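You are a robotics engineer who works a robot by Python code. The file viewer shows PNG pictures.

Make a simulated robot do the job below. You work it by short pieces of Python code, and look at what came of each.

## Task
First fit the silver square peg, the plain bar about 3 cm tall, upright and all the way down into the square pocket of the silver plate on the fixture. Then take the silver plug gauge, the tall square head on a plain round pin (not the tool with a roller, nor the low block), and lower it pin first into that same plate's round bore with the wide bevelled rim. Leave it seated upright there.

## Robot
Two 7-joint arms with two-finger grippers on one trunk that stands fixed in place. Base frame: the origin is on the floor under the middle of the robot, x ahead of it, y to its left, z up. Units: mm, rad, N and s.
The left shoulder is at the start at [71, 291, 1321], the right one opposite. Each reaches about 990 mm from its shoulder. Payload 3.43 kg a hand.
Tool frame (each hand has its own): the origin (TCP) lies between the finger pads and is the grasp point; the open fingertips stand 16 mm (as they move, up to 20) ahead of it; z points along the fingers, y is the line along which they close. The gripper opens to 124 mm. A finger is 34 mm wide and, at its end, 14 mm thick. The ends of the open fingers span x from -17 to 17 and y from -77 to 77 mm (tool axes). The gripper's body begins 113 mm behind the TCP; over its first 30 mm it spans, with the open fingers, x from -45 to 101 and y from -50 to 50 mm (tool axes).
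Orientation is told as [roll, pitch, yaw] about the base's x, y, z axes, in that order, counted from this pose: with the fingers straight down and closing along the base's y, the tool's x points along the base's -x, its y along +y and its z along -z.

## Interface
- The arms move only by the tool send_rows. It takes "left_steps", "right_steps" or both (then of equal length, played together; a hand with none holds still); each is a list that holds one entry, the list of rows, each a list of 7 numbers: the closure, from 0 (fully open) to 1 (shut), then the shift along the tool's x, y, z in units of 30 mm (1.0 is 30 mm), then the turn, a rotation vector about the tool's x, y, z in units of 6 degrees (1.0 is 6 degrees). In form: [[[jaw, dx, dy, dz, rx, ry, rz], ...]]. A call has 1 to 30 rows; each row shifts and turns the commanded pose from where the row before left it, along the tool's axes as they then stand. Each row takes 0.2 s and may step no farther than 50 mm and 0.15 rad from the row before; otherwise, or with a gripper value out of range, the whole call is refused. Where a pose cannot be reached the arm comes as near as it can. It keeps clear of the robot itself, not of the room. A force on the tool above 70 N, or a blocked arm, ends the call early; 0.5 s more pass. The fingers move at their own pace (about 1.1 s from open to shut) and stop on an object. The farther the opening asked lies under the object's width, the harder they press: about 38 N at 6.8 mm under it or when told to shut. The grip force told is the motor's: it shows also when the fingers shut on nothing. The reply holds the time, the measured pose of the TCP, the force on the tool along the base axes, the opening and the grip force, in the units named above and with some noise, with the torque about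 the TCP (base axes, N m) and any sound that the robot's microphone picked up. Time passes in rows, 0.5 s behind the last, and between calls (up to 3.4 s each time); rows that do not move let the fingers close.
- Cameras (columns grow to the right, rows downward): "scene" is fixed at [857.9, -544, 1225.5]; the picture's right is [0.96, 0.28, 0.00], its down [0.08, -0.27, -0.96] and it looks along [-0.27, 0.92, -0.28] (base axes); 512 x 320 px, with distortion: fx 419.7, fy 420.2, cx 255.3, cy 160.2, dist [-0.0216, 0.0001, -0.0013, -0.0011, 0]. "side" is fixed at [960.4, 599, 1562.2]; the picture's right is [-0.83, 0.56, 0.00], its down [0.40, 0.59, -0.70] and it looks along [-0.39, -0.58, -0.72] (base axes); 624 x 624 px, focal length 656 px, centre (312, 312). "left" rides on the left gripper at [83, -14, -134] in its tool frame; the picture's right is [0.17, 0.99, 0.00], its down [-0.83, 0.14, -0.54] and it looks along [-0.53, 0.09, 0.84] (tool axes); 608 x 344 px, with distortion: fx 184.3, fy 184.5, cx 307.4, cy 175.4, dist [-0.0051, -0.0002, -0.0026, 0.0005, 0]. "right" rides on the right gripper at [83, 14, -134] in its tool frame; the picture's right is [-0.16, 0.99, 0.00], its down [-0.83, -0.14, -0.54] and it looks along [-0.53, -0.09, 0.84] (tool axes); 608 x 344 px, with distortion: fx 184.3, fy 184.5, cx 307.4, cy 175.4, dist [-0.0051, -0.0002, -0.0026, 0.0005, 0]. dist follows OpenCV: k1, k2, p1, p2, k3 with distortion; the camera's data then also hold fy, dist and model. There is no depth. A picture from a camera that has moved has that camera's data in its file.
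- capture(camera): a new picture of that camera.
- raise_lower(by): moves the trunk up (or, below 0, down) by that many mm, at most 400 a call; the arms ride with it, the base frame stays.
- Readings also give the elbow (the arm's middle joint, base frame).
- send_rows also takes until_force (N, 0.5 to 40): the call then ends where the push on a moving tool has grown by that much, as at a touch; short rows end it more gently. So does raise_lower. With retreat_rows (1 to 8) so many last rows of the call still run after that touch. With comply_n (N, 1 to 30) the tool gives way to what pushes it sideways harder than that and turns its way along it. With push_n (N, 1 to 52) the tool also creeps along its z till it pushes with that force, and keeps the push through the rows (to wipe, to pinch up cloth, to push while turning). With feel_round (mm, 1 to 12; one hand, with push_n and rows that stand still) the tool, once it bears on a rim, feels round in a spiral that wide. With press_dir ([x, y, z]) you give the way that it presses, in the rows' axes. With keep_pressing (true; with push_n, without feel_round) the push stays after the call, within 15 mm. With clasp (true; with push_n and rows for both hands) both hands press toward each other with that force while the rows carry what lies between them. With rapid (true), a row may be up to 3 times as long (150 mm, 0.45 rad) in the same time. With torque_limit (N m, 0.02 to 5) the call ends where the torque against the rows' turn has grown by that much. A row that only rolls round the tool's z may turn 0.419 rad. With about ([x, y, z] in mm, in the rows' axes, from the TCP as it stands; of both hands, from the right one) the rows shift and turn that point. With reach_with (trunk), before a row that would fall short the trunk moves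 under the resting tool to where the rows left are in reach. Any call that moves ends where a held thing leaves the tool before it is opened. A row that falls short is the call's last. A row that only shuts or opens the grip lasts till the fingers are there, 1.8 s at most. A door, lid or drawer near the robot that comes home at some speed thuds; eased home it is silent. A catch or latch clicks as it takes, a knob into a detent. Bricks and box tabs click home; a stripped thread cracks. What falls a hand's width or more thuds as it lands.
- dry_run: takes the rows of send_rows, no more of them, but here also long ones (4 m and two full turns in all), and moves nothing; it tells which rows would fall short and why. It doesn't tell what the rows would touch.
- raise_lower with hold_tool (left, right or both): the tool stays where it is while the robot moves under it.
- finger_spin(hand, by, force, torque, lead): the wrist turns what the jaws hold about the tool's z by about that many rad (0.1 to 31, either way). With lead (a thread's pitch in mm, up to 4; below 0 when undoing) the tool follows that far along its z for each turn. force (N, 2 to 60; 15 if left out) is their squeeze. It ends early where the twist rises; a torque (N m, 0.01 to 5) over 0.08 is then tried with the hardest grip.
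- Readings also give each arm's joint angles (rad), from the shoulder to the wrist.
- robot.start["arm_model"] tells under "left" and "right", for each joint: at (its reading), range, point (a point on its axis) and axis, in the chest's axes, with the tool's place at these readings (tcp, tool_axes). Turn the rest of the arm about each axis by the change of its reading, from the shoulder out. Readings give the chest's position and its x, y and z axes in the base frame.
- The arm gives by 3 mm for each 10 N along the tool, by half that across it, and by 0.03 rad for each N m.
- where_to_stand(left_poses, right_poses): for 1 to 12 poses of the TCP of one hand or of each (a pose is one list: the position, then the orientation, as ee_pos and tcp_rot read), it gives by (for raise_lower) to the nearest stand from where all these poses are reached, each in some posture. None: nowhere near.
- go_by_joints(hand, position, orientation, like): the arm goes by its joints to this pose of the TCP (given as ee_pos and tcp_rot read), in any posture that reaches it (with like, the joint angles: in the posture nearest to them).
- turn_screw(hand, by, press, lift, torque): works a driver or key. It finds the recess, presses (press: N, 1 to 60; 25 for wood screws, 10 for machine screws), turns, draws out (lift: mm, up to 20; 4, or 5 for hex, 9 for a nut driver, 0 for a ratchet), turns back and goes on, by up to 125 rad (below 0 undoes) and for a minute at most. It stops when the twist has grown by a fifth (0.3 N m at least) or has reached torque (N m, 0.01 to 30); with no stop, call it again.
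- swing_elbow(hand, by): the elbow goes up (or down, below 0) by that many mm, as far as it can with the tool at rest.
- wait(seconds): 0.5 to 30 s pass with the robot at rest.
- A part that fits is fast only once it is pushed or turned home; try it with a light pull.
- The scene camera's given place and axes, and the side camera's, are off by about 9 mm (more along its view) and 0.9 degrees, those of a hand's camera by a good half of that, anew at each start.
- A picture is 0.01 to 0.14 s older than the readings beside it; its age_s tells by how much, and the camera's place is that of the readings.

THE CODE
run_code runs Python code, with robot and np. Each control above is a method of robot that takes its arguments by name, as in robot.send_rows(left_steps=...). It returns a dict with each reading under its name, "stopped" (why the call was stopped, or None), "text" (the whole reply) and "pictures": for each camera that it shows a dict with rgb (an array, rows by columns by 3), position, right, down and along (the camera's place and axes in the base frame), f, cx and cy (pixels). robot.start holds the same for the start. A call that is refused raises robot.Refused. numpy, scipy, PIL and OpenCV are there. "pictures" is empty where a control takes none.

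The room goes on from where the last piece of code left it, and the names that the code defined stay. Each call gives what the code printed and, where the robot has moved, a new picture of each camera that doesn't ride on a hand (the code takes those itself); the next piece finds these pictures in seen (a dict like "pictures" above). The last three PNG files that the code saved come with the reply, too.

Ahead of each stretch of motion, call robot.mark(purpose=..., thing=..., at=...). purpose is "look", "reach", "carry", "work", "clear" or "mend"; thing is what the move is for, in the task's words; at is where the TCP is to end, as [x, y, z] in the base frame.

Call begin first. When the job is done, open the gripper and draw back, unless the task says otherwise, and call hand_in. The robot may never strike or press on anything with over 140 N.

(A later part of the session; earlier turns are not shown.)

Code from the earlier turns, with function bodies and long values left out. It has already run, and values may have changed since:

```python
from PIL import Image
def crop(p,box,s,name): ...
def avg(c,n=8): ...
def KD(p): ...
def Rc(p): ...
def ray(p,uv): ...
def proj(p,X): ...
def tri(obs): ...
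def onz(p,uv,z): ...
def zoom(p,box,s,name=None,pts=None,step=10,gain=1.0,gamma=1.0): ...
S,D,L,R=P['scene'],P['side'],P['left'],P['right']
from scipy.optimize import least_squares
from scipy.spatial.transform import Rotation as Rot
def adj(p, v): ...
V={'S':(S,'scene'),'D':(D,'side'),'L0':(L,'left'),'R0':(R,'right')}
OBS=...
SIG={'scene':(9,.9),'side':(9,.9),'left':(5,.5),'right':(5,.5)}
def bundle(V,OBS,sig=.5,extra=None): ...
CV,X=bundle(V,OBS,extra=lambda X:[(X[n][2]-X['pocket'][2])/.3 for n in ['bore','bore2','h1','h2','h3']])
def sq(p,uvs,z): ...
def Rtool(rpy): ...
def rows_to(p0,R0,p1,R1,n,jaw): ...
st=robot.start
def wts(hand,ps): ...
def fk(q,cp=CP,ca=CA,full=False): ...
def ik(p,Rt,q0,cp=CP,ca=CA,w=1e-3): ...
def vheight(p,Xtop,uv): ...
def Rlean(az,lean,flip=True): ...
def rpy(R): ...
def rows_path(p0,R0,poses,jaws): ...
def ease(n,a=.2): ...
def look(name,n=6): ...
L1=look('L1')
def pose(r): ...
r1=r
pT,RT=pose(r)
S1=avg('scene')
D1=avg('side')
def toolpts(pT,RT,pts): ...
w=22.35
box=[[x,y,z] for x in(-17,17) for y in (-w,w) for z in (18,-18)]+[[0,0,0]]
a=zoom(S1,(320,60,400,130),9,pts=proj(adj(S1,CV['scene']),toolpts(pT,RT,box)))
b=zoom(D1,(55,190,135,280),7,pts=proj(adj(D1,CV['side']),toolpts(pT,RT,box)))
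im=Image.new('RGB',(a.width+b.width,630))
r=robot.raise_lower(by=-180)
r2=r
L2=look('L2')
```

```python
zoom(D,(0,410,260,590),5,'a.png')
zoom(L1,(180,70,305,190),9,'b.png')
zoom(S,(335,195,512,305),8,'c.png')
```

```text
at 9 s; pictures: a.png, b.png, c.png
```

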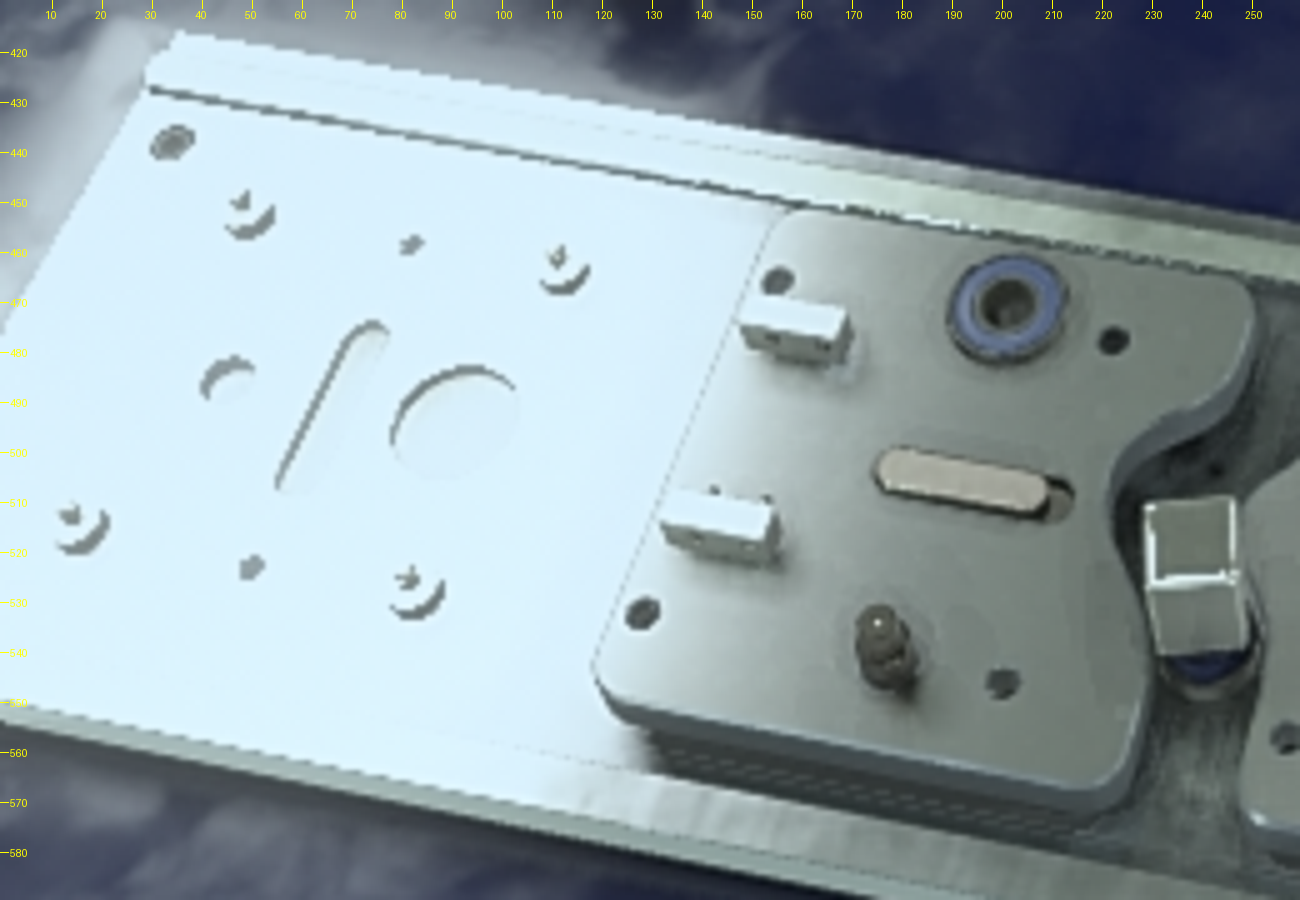

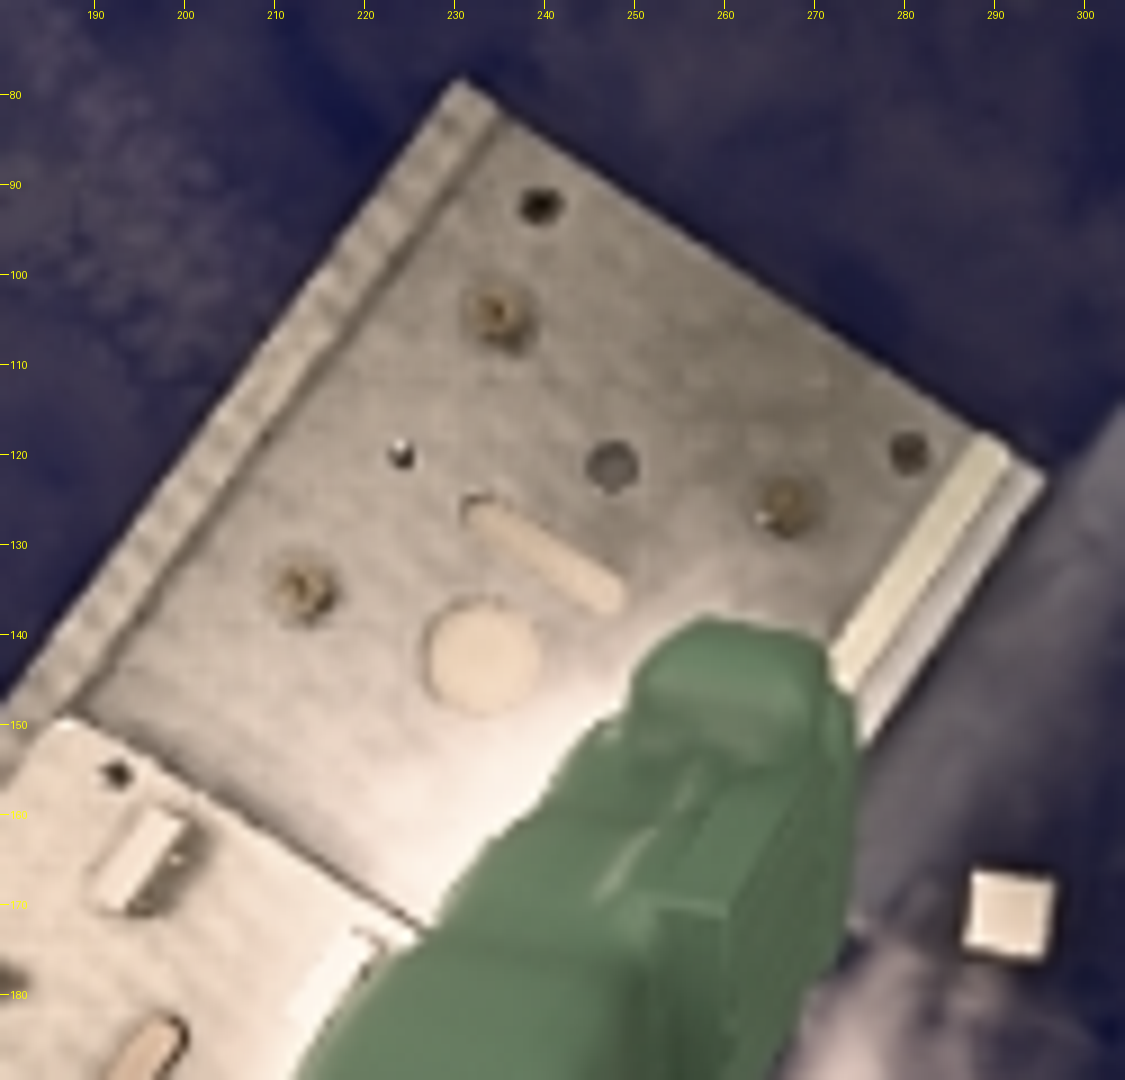

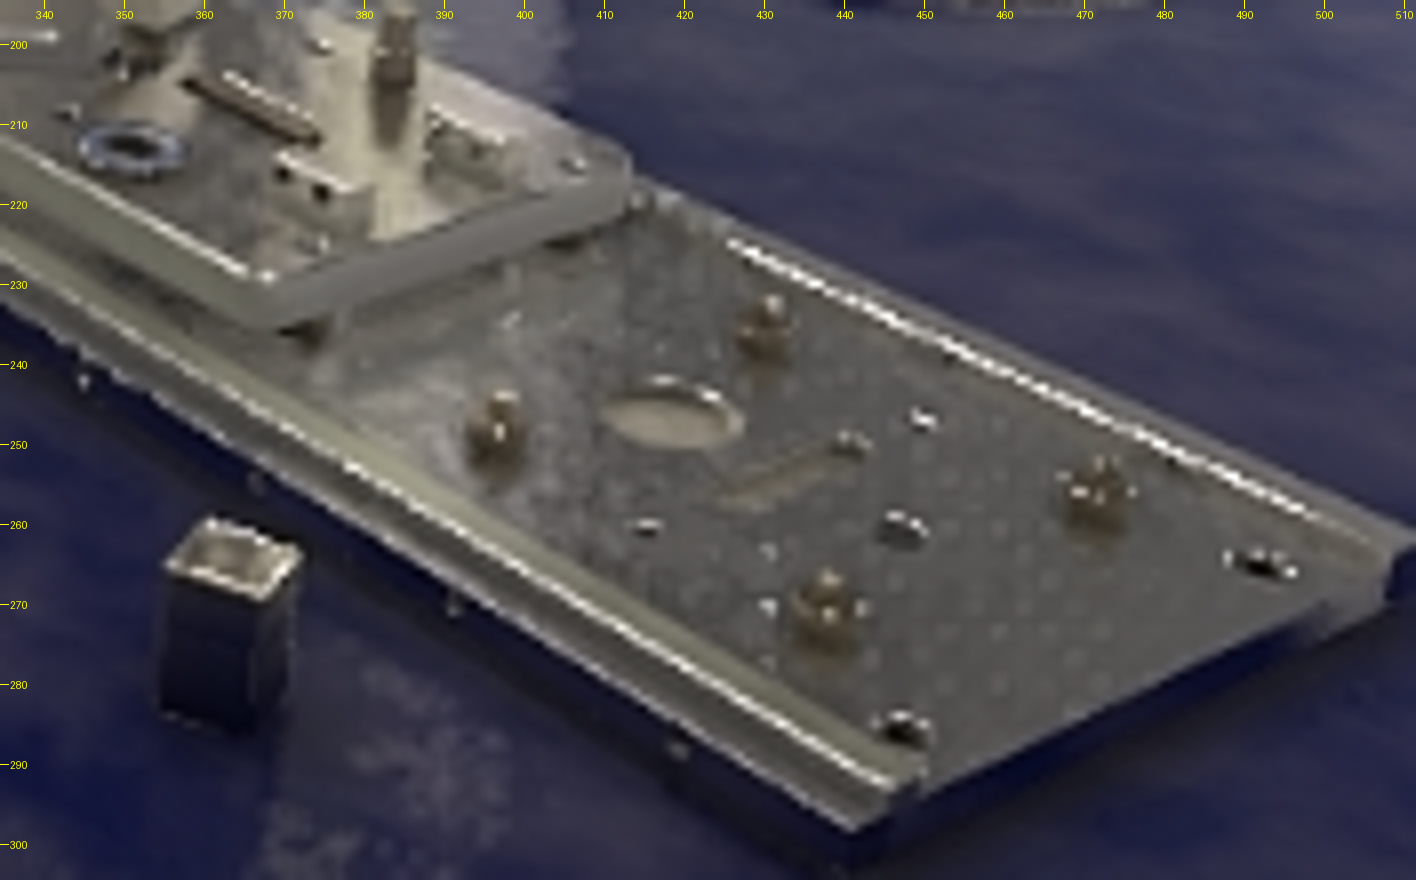

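```python
def add(n,**k): OBS.setdefault(n,{}).update(k)
del OBS['pocket']
add('c1',D=(286.3,514.5),L2=(52,288.9),L0=(273,222.7))
add('c2',D=(304.3,517.7),L2=(39.2,305.9),L0=(278.3,219.4))
add('c3',D=(300.5,535),L2=(21.5,295.7),L1=(151.2,241.5))
add('c4',D=(282.2,531.7),L2=(34.2,278.2),L1=(157.6,233),L0=(277.8,226.5))
add('bore',L2=(72.7,313.2)); add('bore2',L1=(140.2,228.7)); add('h3',L1=(124.3,251)); add('h1',L2=(90.6,287.2))
add('lowtop',L1=(81,272)); add('roltop',L1=(155.4,213.6)); add('pegtop',L1=(291.5,171.1),L2=(293.9,161.2)); add('bearing',L2=(141.7,217.4))
add('g1',D=(222,477.6),L2=(127.1,236.2),L0=(243.5,228.2),S=(343,208.7))
add('g2',D=(199.8,546),L2=(57.6,193.1),L1=(168.4,188.9),S=(374.5,200))
add('g3',D=(127.9,532),L2=(105.5,130.3),L1=(192.5,155.5),S=(406,215))
add('g4',D=(154.9,465.6),L2=(173,172.5))
add('b1',D=(34,438),L2=(274.5,72.2),L1=(280.4,119.8),S=(447,285.2),R0=(354.3,237.8))
add('b2',L2=(201.8,22.3),L1=(239.4,92.3),S=(492.3,265),R0=(367,250))
add('b3',D=(81.7,458.3),L2=(232.1,109.5),S=(415.3,260.3),R0=(363,230))
add('b4',D=(49.8,523),L2=(173.6,70.5),L1=(224,119.8),S=(449.8,246.9))
add('b5',L2=(216.2,73.2),L1=(247.4,121.3),S=(447.3,260.5))
add('b6',L2=(189.3,110.6),L1=(232.9,142.4),S=(418.5,246),D=(90.3,493.5))
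add('bc2',L2=(301,78),L1=(295.8,122.8),S=(441,298.3),D=(35,415.3))
FOBS=[('L1',+1,-1,(260.3,170.5)),('L1',+1,+1,(343,183)),('L1',-1,-1,(258,199.5)),('L1',-1,+1,(333,210)),
      ('S',+1,-1,(367.8,75)),('S',-1,-1,(356.3,82.5)),('S',+1,+1,(351.3,81)),('D',+1,-1,(86,227))]
Pf,Rf=pose(r1)
PLATE=['c1','c2','c3','c4','bore','bore2','h1','h2','h3']
def bundle2(sig=.4,verbose=True,extra=None):
    cams=['left','right','scene','side']; names=list(OBS); hv=[k for k in V if k[0]=='L']
    X0=[tri([(V[k][0],uv) for k,uv in OBS[n].items()])[0] if len(OBS[n])>1 else None for n in names]
    nh=len(hv); byv={k:[(i,OBS[n][k]) for i,n in enumerate(names) if k in OBS[n]] for k in V}
    def un(x):
        cv={c:x[6*i:6*i+6] for i,c in enumerate(cams)}; hp={k:x[24+6*i:30+6*i] for i,k in enumerate(hv)}
        fp=x[24+6*nh:27+6*nh]; X=x[27+6*nh:].reshape(-1,3)
        Q={k:adj(p,cv[c]+hp.get(k,0)) for k,(p,c) in V.items()}; return cv,hp,fp,X,Q
    def f(x):
        cv,hp,fp,X,Q=un(x); r=[]
        for k,l in byv.items():
            if l: r+=list(((proj(Q[k],X[[i for i,_ in l]])-np.array([uv for _,uv in l]))/sig).ravel())
        for k,sx,sy,uv in FOBS: r+=list((proj(Q[k],Pf+Rf@np.array([sx*fp[0],sy*fp[1],fp[2]]))[0]-uv)/.8)
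        for c in cams: r+=list(cv[c][:3]/(SIG[c][0]/1.3))+list(cv[c][3:]/np.radians(SIG[c][1]/1.3))
        for k in hv: r+=list(hp[k][:3]/.45)+list(hp[k][3:]/.0012)
        XX=dict(zip(names,X)); zz=np.array([XX[n][2] for n in PLATE]); r+=list((zz-zz.mean())/.2)
        zz=np.array([XX[n][2] for n in ['b1','b2','b3','b4','b5','b6']]); r+=list((zz-zz.mean())/.5)
        if extra: r+=list(extra(XX))
        return np.array(r)
    s=least_squares(f,np.r_[np.zeros(24+6*nh),[11,22,-14],np.ravel(X0)],x_scale='jac',loss='soft_l1',f_scale=1.5)
    cv,hp,fp,X,Q=un(s.x); X=dict(zip(names,X))
    cov=np.linalg.inv(s.jac.T@s.jac); sd=np.sqrt(np.diag(cov))[27+6*nh:].reshape(-1,3)
    print('rms',np.sqrt(np.mean(s.fun**2)),'pad',fp)
    for c in cams: print(c,np.round(cv[c][:3],1),np.round(np.degrees(cv[c][3:]),2))
    for k in hv: print(k,hp[k][:3],np.degrees(hp[k][3:]))
    if verbose:
        for n,e in zip(names,sd): print(n,np.round(X[n],1),np.round(e,1),' '.join(k+str(np.round(proj(Q[k],X[n])[0]-uv,1)) for k,uv in OBS[n].items() if np.abs(proj(Q[k],X[n])[0]-uv).max()>.7))
        print([np.round(proj(Q[k],Pf+Rf@np.array([sx*fp[0],sy*fp[1],fp[2]]))[0]-uv,1) for k,sx,sy,uv in FOBS])
    return cv,X,Q
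CV,X,Q=bundle2()
sq(Q['L2'],[(286.6,152.2),(303.2,154.1),(301.2,170.3),(284.8,168)],X['pegtop'][2])
sq(Q['D'],[(113,381.8),(128,379),(129,391),(113.8,393.8)],X['pegtop'][2])
C=np.array([X['c%d'%i] for i in (1,2,3,4)]); e=np.roll(C,-1,0)-C; print(C.mean(0),np.linalg.norm(e,axis=1),np.degrees(np.arctan2(e[:,1],e[:,0]))%90)
for a,b in [('bore','bore2'),('h2','h3'),('b1','b2')]:
    e=X[b]-X[a]; print(a,b,np.linalg.norm(e),np.degrees(np.arctan2(e[1],e[0])))
```

```text
rms 1.3874409021550225 pad [ 12.11  28.   -16.73]
left [ 7. -2. 16.] [ 0.4  -0.03 -0.37]
right [ 2.1 -1.9 -7.6] [0.1  0.   0.04]
scene [9.5 1.5 3.5] [-1.19  0.62  0.75]
side [-0.1 -3.9 -2.1] [-0.33 -0.04 -0.39]
L0 [ 0.03 -0.02  0.03] [ 0.    0.02 -0.01]
L1 [-0.46  0.14  0.11] [-0.01 -0.05 -0.01]
L2 [ 0.52 -0.14 -0.06] [0.01 0.03 0.01]
bore [761.6 287.2 890. ] [1.3 0.7 3.4] 
bore2 [820.  346.1 889.9] [1.5 0.8 3.4] 
gtop [689.2 363.5 925.6] [1.3 0.9 3.3] 
bearing [843.8 202.6 892.2] [1.4 0.6 3.4] 
pegtop [872.   31.8 887. ] [1.6 0.8 3.4] 
h1 [783.4 266.  889.9] [1.3 0.7 3.4] 
h2 [725.8 323.3 889.9] [1.3 0.8 3.4] 
h3 [784.1 382.1 890. ] [1.5 0.9 3.4] R0[-0.9  0.1]
roltop [842.5 290.8 922.2] [1.5 0.7 3.4] 
lowtop [766.9 440.7 911.7] [1.6 1.  3.5] 
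rackc [651.8 350.8 898.1] [1.2 1.  3.4] 
rackc2 [674.3 329.5 898.1] [1.2 0.9 3.4] 
basec [642.7 334.4 869.6] [1.3 1.2 3.5] 
c1 [790.6 302.  889.9] [1.4 0.7 3.4] 
c2 [776.3 316.3 890. ] [1.4 0.7 3.4] 
c3 [790.5 330.6 889.9] [1.4 0.7 3.4] 
c4 [804.9 316.3 889.9] [1.4 0.7 3.4] 
g1 [827.5 222.3 889.9] [1.4 0.6 3.4] 
g2 [886.2 280.7 889.7] [1.6 0.7 3.4] 
g3 [943.3 223.6 889.8] [1.7 0.8 3.4] 
g4 [885.  164.8 889.5] [1.5 0.7 3.4] 
b1 [990.7  32.7 869.6] [1.9 1.  3.5] R0[-8.5  1.1]
b2 [1067.6  109.   869.5] [2.1 1.1 3.6] 
b3 [952.   93.7 869.7] [1.7 0.9 3.5] 
b4 [1011.7  153.3  869.5] [1.9 0.9 3.5] 
b5 [1000.7  104.1  869.7] [1.9 1.  3.5] 
b6 [960.3 144.  869.4] [1.7 0.8 3.5] 
bc2 [978.7  -0.4 868.8] [1.9 1.1 3.5] 
[array([-0.7,  0.5]), array([-0.4,  0.3]), array([ 0.4, -0.2]), array([ 0.8, -0.6]), array([0.6, 0.2]), array([-2.2,  2. ]), array([ 0.5, -1.8]), array([-0. , -0.1])]
[872.   31.9 887. ] [19.7 19.4 19.4 18.7] [72.4 71.1 70.5 71.9]
[872.   31.9 887. ] [19.2 20.1 19.1 20. ] [70.  70.5 69.6 70.7]
[790.58 316.3  889.92] [20.17 20.12 20.23 20.25] [44.83 45.15 45.18 44.98]
bore bore2 82.92036095230564 45.24019340074951
h2 h3 82.81653155779877 45.236657972223014
b1 b2 108.30582527416387 44.78772513106808
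at 9 s; pictures: none, as the robot has not moved
```

```python
del OBS['b1']['R0']
S2=avg('scene');D2=avg('side'); pT,RT=pose(r2)
fpts=[[x,y,z] for x in(-12,12) for y in (-28,28) for z in (-16.7,)]+[[x,y,19] for x in(-17,17) for y in (-36.5,-22.5,22.5,36.5)]
a=zoom(S2,(320,190,390,290),9,pts=proj(Q['S'],toolpts(pT,RT,fpts)))
b=zoom(D2,(95,300,165,400),9,pts=proj(Q['D'],toolpts(pT,RT,fpts)))
im=Image.new('RGB',(a.width+b.width,900)); im.paste(a,(0,0)); im.paste(b,(a.width,0)); im.save('a.png')
op=[[x,y,16] for x in(-17,17) for y in (-77,-62,62,77)]
p0,R0=pose(st)
a=zoom(L,(170,120,240,210),9,pts=proj(Q['L0'],toolpts(p0,R0,op))); b=zoom(L,(355,145,425,235),9,pts=proj(Q['L0'],toolpts(p0,R0,op)))
im=Image.new('RGB',(a.width+b.width,810)); im.paste(a,(0,0)); im.paste(b,(a.width,0)); im.save('b.png')
pr,Rr=np.array(st['right_ee_pos']),Rtool(st['right_tcp_rot'])
a=zoom(S,(45,40,225,105),7,pts=proj(Q['S'],np.vstack([toolpts(p0,R0,op),toolpts(pr,Rr,op)]))); b=zoom(D,(265,50,390,140),7,pts=proj(Q['D'],toolpts(pr,Rr,op)))
im=Image.new('RGB',(a.width,a.height+b.height)); im.paste(a,(0,0)); im.paste(b,(0,a.height)); im.save('c.png')
```

```text
at 9 s; pictures: a.png, b.png, c.png
```

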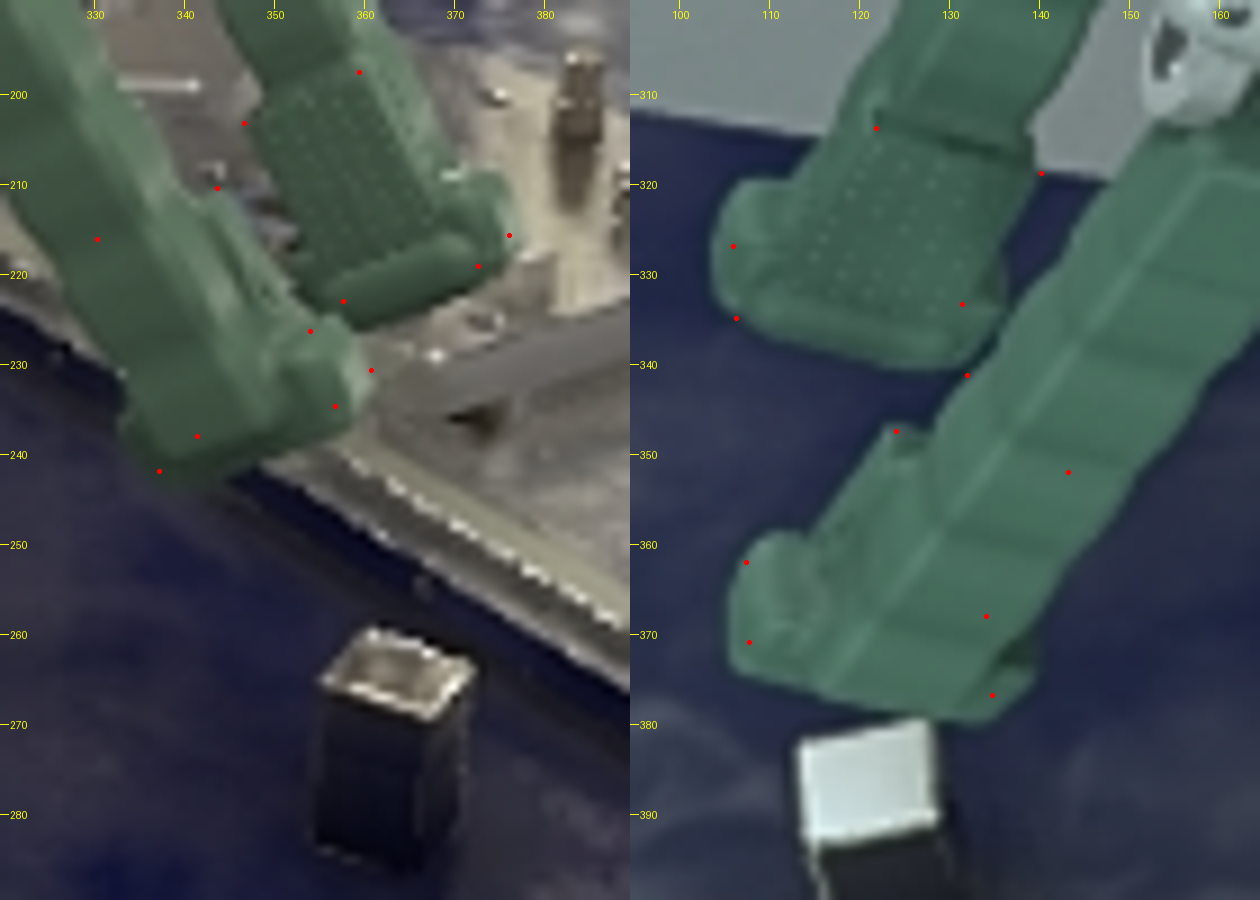

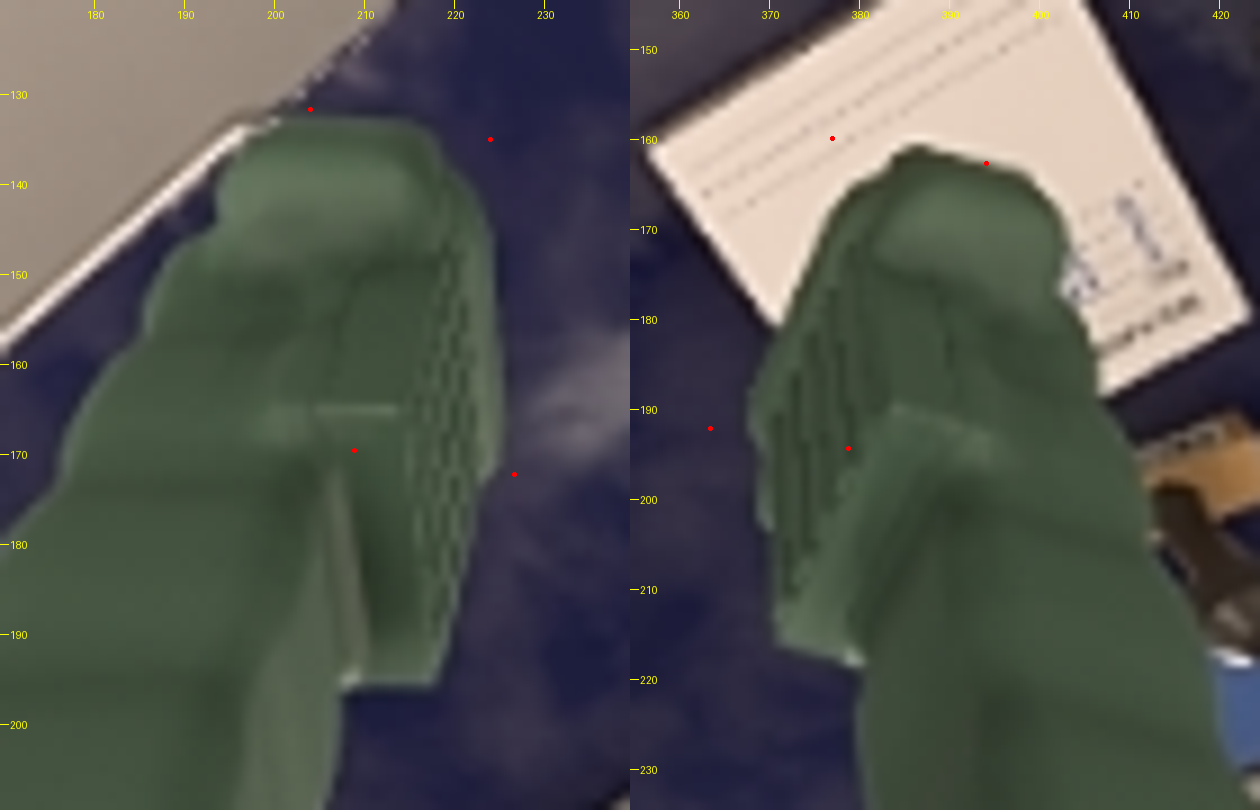

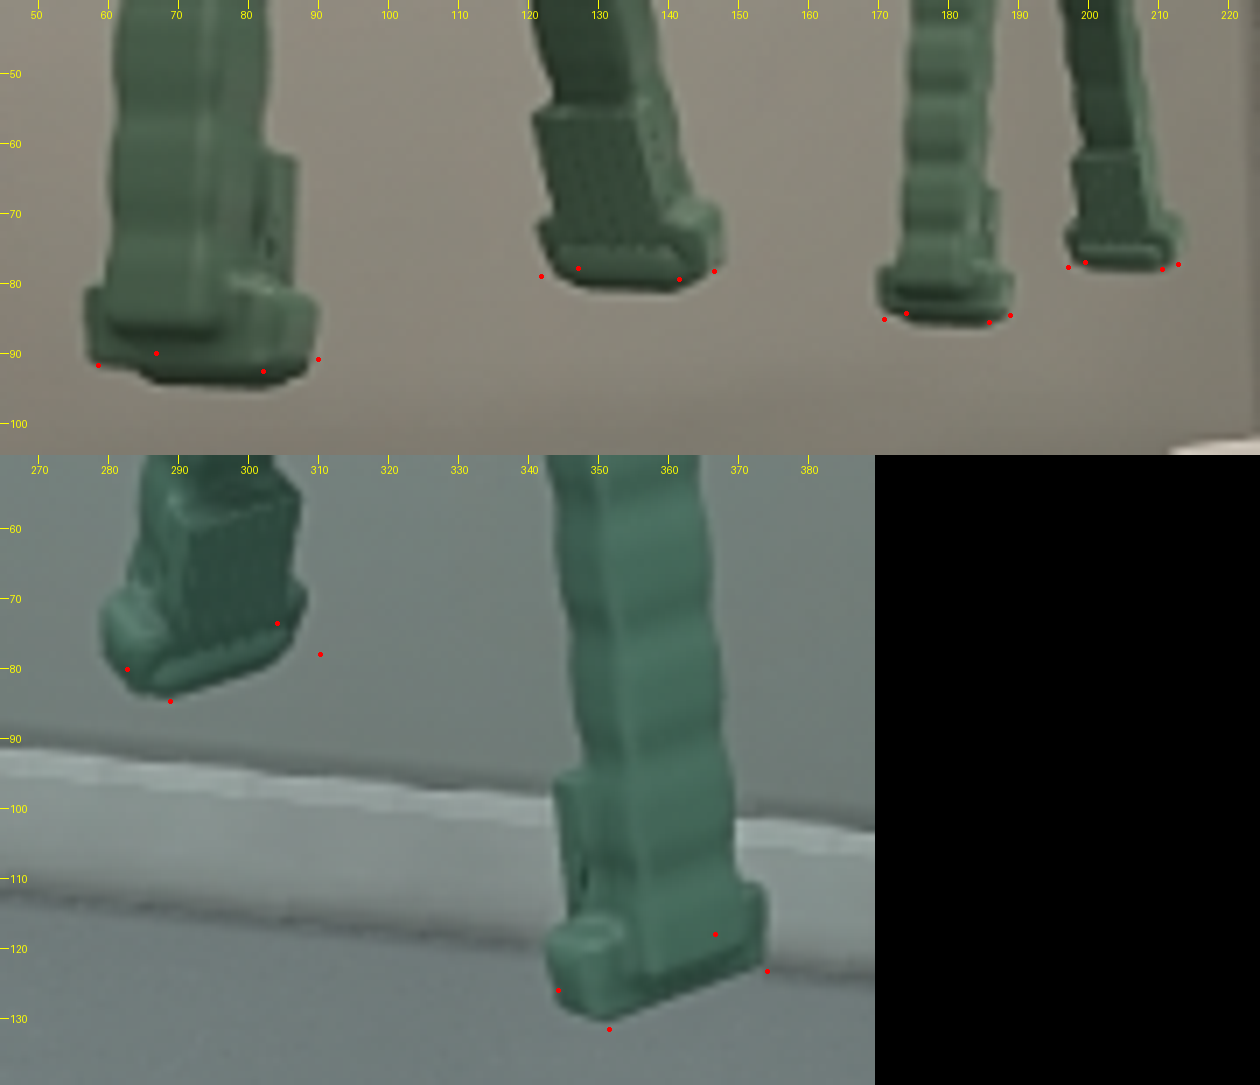

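```python
def slerp(Ra,Rb,t): return Ra@Rot.from_rotvec(t*Rot.from_matrix(Ra.T@Rb).as_rotvec()).as_matrix()
def line(pa,Ra,pb,Rb,n,a=.3): return [(pa+(np.array(pb)-pa)*t,slerp(Ra,Rb,t)) for t in ease(n,a)]
pT,RT=pose(r2); cp=np.array(r2['chest position']); ca=np.array(r2['chest axes']).T; qn=np.array(r2['left_joint angles'])
print(fk(qn,cp,ca)[0])
for lean in (22,25,28,31,35):
    q,e=ik(np.array([868.2,33.2,898]),Rlean(-19.5,lean),qn,cp,ca)
    q2,e2=ik(np.array([787.6,319.3,924]),Rlean(-45,lean),qn,cp,ca)
    rows=rows_path(pT,RT,line(pT,RT,[868.2,33.2,898],Rlean(-19.5,lean),6),[.64]*6)
    print(lean,q,round(e,1),q2,round(e2,1),robot.dry_run(left_steps=[rows])['text'])
```

```text
[848.95  33.38 961.09]
22 [ 2.37 -0.29 -2.5   0.38 -0.81  0.75 -0.81] 0.1 [ 2.51  0.59 -1.98  1.14 -1.07  0.41 -1.69] 0.0 every row is in reach
25 [ 2.41 -0.19 -2.32  0.57 -0.84  0.52 -0.83] 0.0 [ 2.5   0.64 -1.95  1.2  -1.02  0.38 -1.68] 0.0 every row is in reach
28 [ 2.35 -0.11 -1.95  0.59 -1.01  0.2  -1.07] 0.0 [ 2.49  0.69 -1.93  1.25 -0.97  0.35 -1.66] 0.0 every row is in reach
31 [ 2.34 -0.03 -1.87  0.74 -0.98  0.07 -1.04] 0.0 [ 2.47  0.73 -1.91  1.3  -0.92  0.33 -1.66] 0.0 every row is in reach
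35 [ 2.34  0.04 -1.84  0.9  -0.92 -0.05 -1.  ] 0.0 [ 2.45  0.79 -1.89  1.35 -0.85  0.3  -1.65] 0.0 every row is in reach
at 9 s; pictures: scene, side
```

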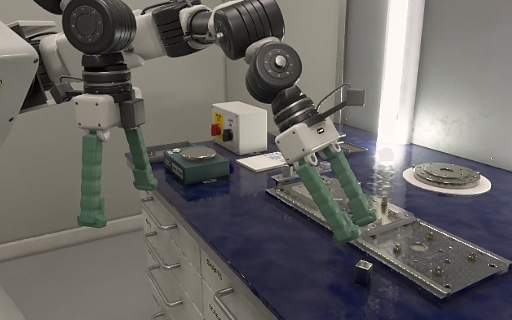

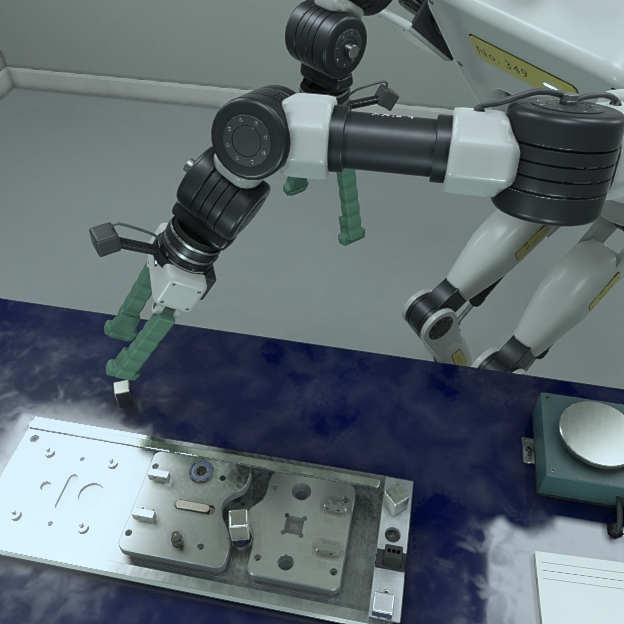

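```python
LEAN=29
def show(r):
    print({k:r[k] for k in ['t','stopped','left_ee_pos','left_tcp_rot','left_wrist_force','left_moment','left_grip_width','left_grasp_force','left_joint angles'] if k in r})
    ex=[l for l in r['text'].split('\n') if not l.startswith(('left_','right_','t:','chest','trunk','left joints'))]
    if ex: print(ex)
def look(name,n=6):
    ims=[]
    for i in range(n):
        p=robot.capture(camera='left')['pictures']['left']; ims.append(p['rgb'].astype(float))
    q=dict(p); q['flt']=np.mean(ims,0); q['rgb']=np.clip(q['flt']+.5,0,255).astype(np.uint8)
    V[name]=(q,'left'); return q
def side_by(ims,name):
    im=Image.new('RGB',(sum(i.width for i in ims),max(i.height for i in ims))); x=0
    for i in ims: im.paste(i,(x,0)); x+=i.width
    im.save(name)
tgt=np.array([868.2,33.2,898.5]); Rg=Rlean(-19.5,LEAN)
rows=rows_path(pT,RT,line(pT,RT,tgt,Rg,7),[.70]*7)
robot.mark(purpose='reach',thing='silver square peg',at=tgt.tolist())
r=robot.send_rows(left_steps=[rows]); show(r); r3=r; print(rpy(Rg))
L3=look('L3'); S3=avg('scene'); D3=avg('side'); pT,RT=pose(r3)
zoom(L3,(250,130,360,220),11,'a.png',pts=proj(adj(L3,CV['left']),[X['pegtop'],pT]))
side_by([zoom(S3,(330,220,400,300),10),zoom(D3,(90,340,160,420),10)],'b.png')
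```

```text
{'t': 10.7, 'stopped': None, 'left_ee_pos': [869.6, 34.6, 896.4], 'left_tcp_rot': [0.0, 0.502, 2.8], 'left_wrist_force': [-0.2, -0.2, -0.1], 'left_moment': [0.03, 0.03, 0.0], 'left_grip_width': 36.9, 'left_grasp_force': 0.0, 'left_joint angles': [2.339, -0.086, -1.888, 0.628, -1.019, 0.14, -1.089]}
[0.   0.51 2.8 ]
at 11 s; pictures: scene, side, a.png, b.png
```

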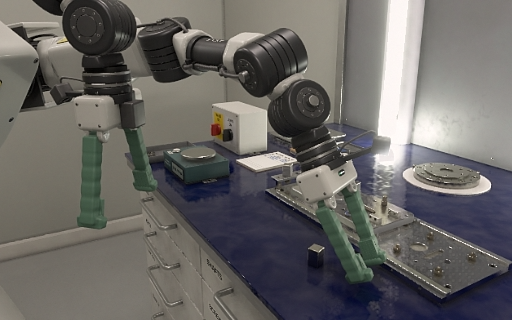

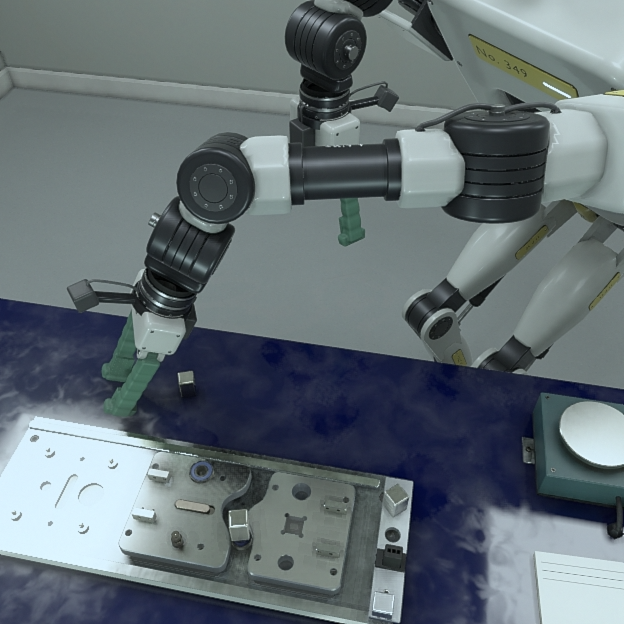

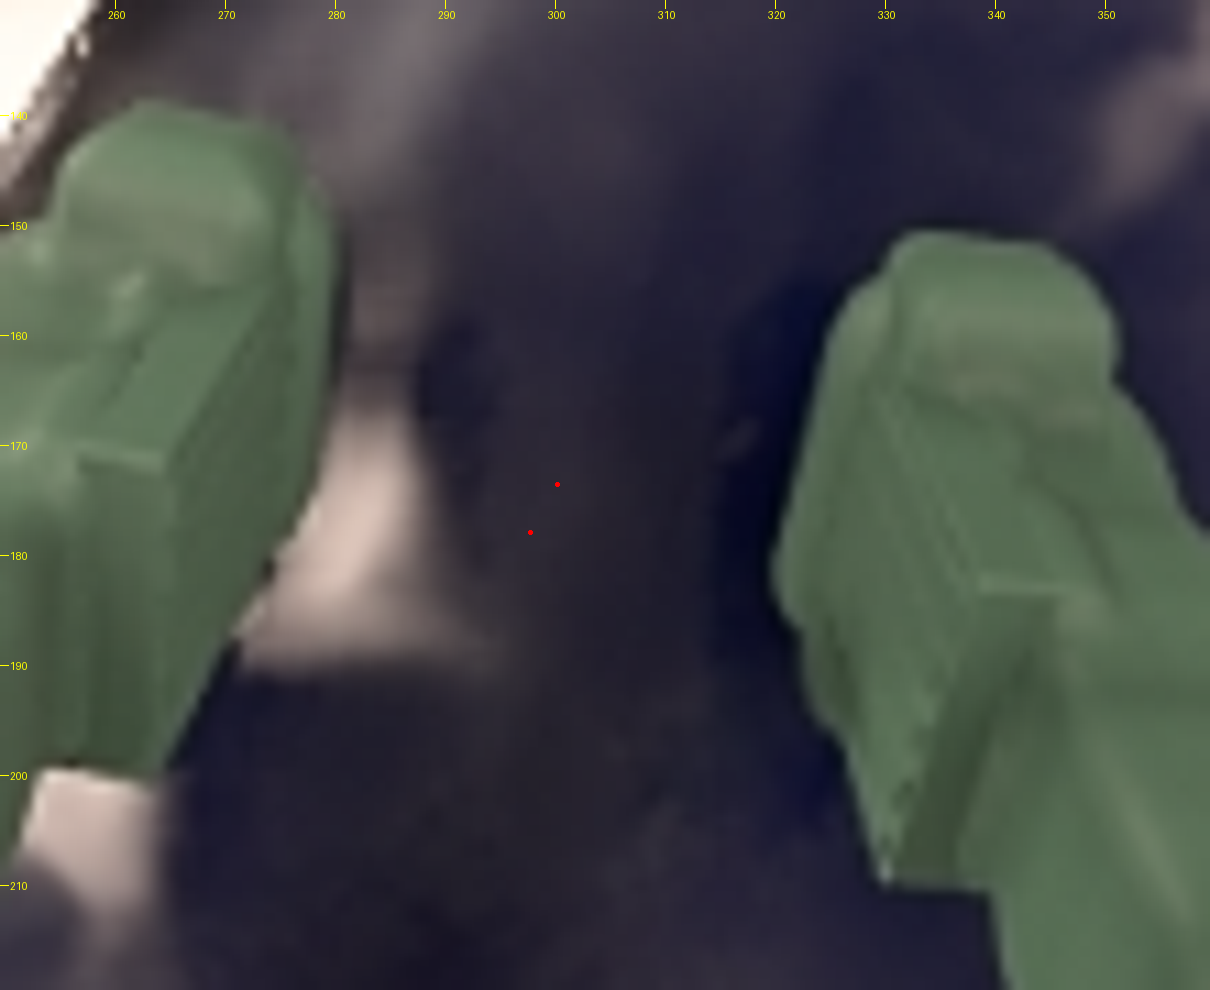

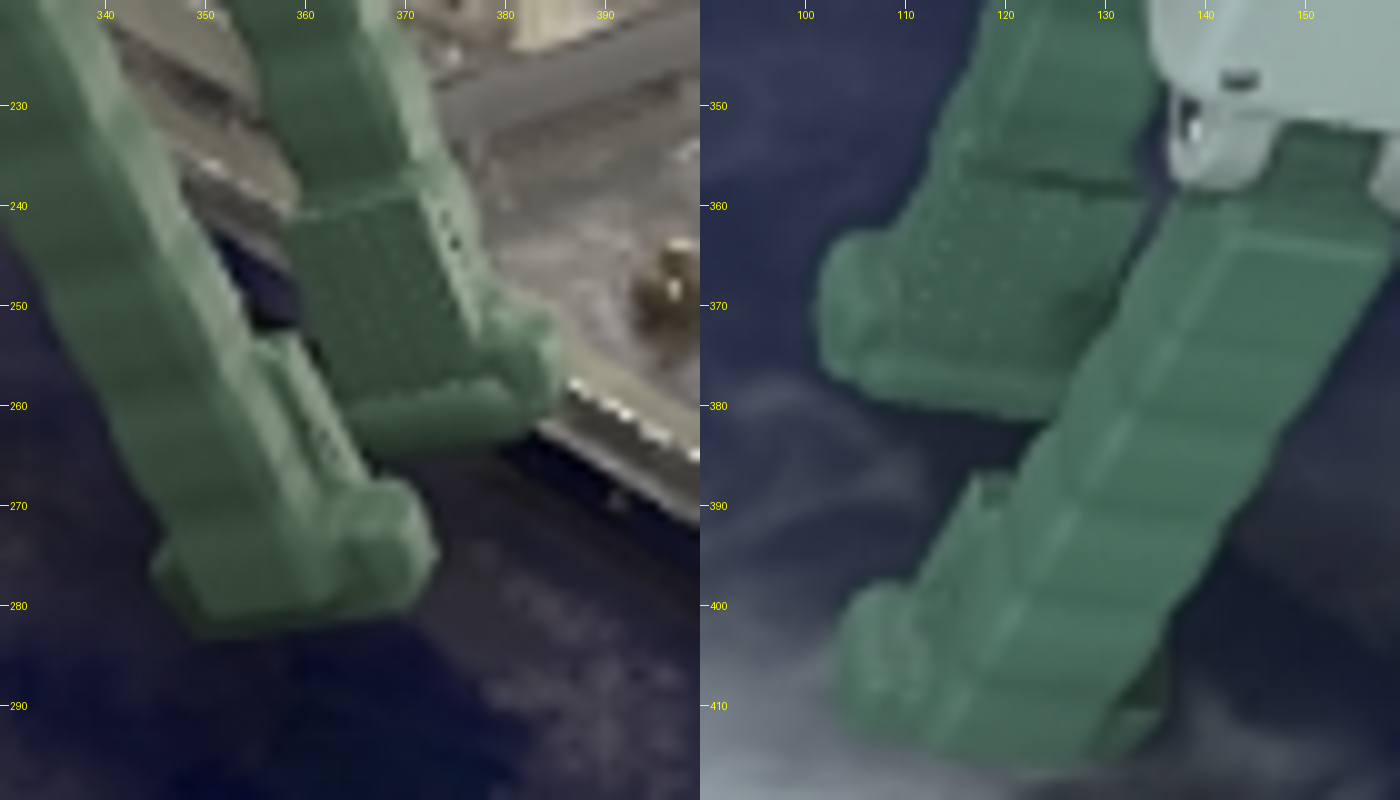

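```python
print(r3['text'])
zoom(L3,(0,0,608,344),2,'a.png',step=50)
S3b=avg('scene'); D3b=avg('side')
side_by([zoom(S3b,(297,235,337,280),14,step=5),zoom(D3b,(165,360,210,405),14,step=5)],'b.png')
print(np.abs(S3b['flt']-S3['flt'])[235:280,297:337].max())
```

```text
t: 10.7
left_ee_pos: [869.6, 34.6, 896.4]
left_tcp_rot: [0.0, 0.502, 2.8]
left_wrist_force: [-0.2, -0.2, -0.1]
left_moment: [0.03, 0.03, 0.0]
left_grip_width: 36.9
left_grasp_force: 0.0
left_joint angles: [2.339, -0.086, -1.888, 0.628, -1.019, 0.14, -1.089]
left_elbow: [479.4, 230.7, 1189.6]
right_ee_pos: [511.4, -30.6, 987.2]
right_tcp_rot: [0.001, -0.001, 0.001]
right_wrist_force: [0.2, 0.0, 0.7]
right_moment: [0.0, -0.02, 0.0]
right_grip_width: 123.8
right_grasp_force: 0.1
right_joint angles: [2.866, 0.094, -1.92, 1.792, -1.143, 0.588, -3.005]
right_elbow: [413.6, -298.6, 1376.7]
left joints allow a turn about the tool's z of: [0.0, -6.283]
trunk travel left (down, up): [-295.0, 296.0]
chest position: [86.5, -0.2, 1155.8]
chest axes: [[0.8104, 0.0001, -0.5859], [0.0, 1.0, 0.0002], [0.5859, -0.0002, 0.8104]]
1.375
at 11 s; pictures: a.png, b.png
```

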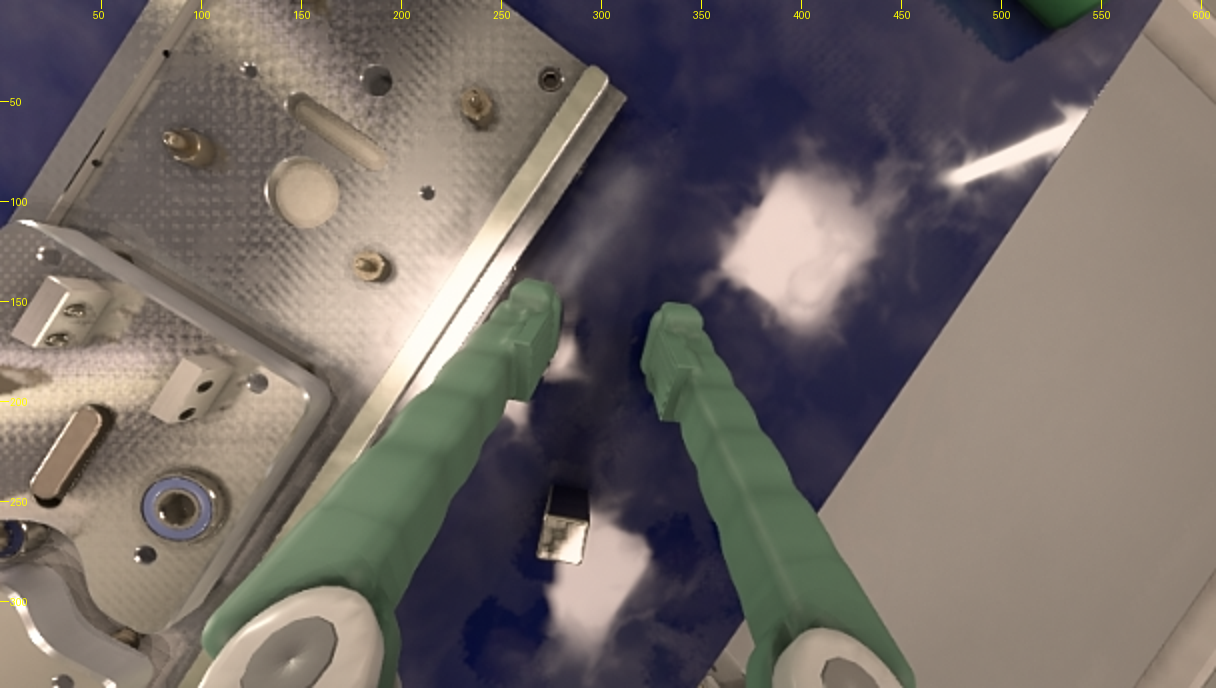

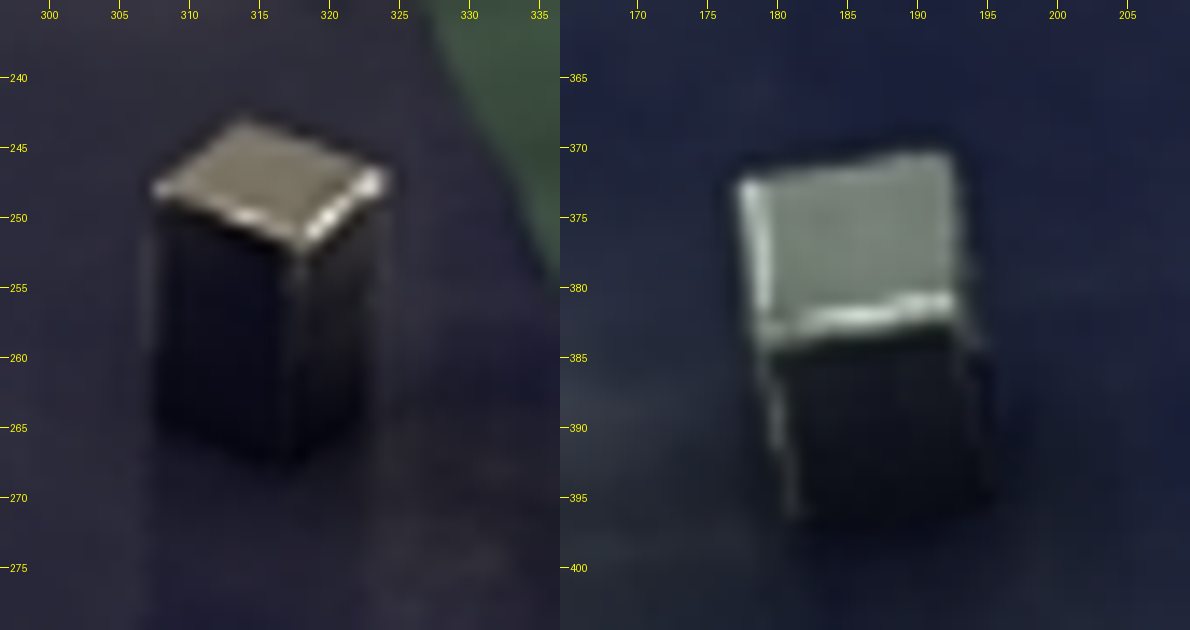

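```python
zoom(L3,(260,235,305,290),18,'a.png',step=5)
zoom(L3,(0,10,330,344),4,'b.png',pts=proj(adj(L3,CV['left']),list(X.values())))
```

```text
at 11 s; pictures: a.png, b.png
```

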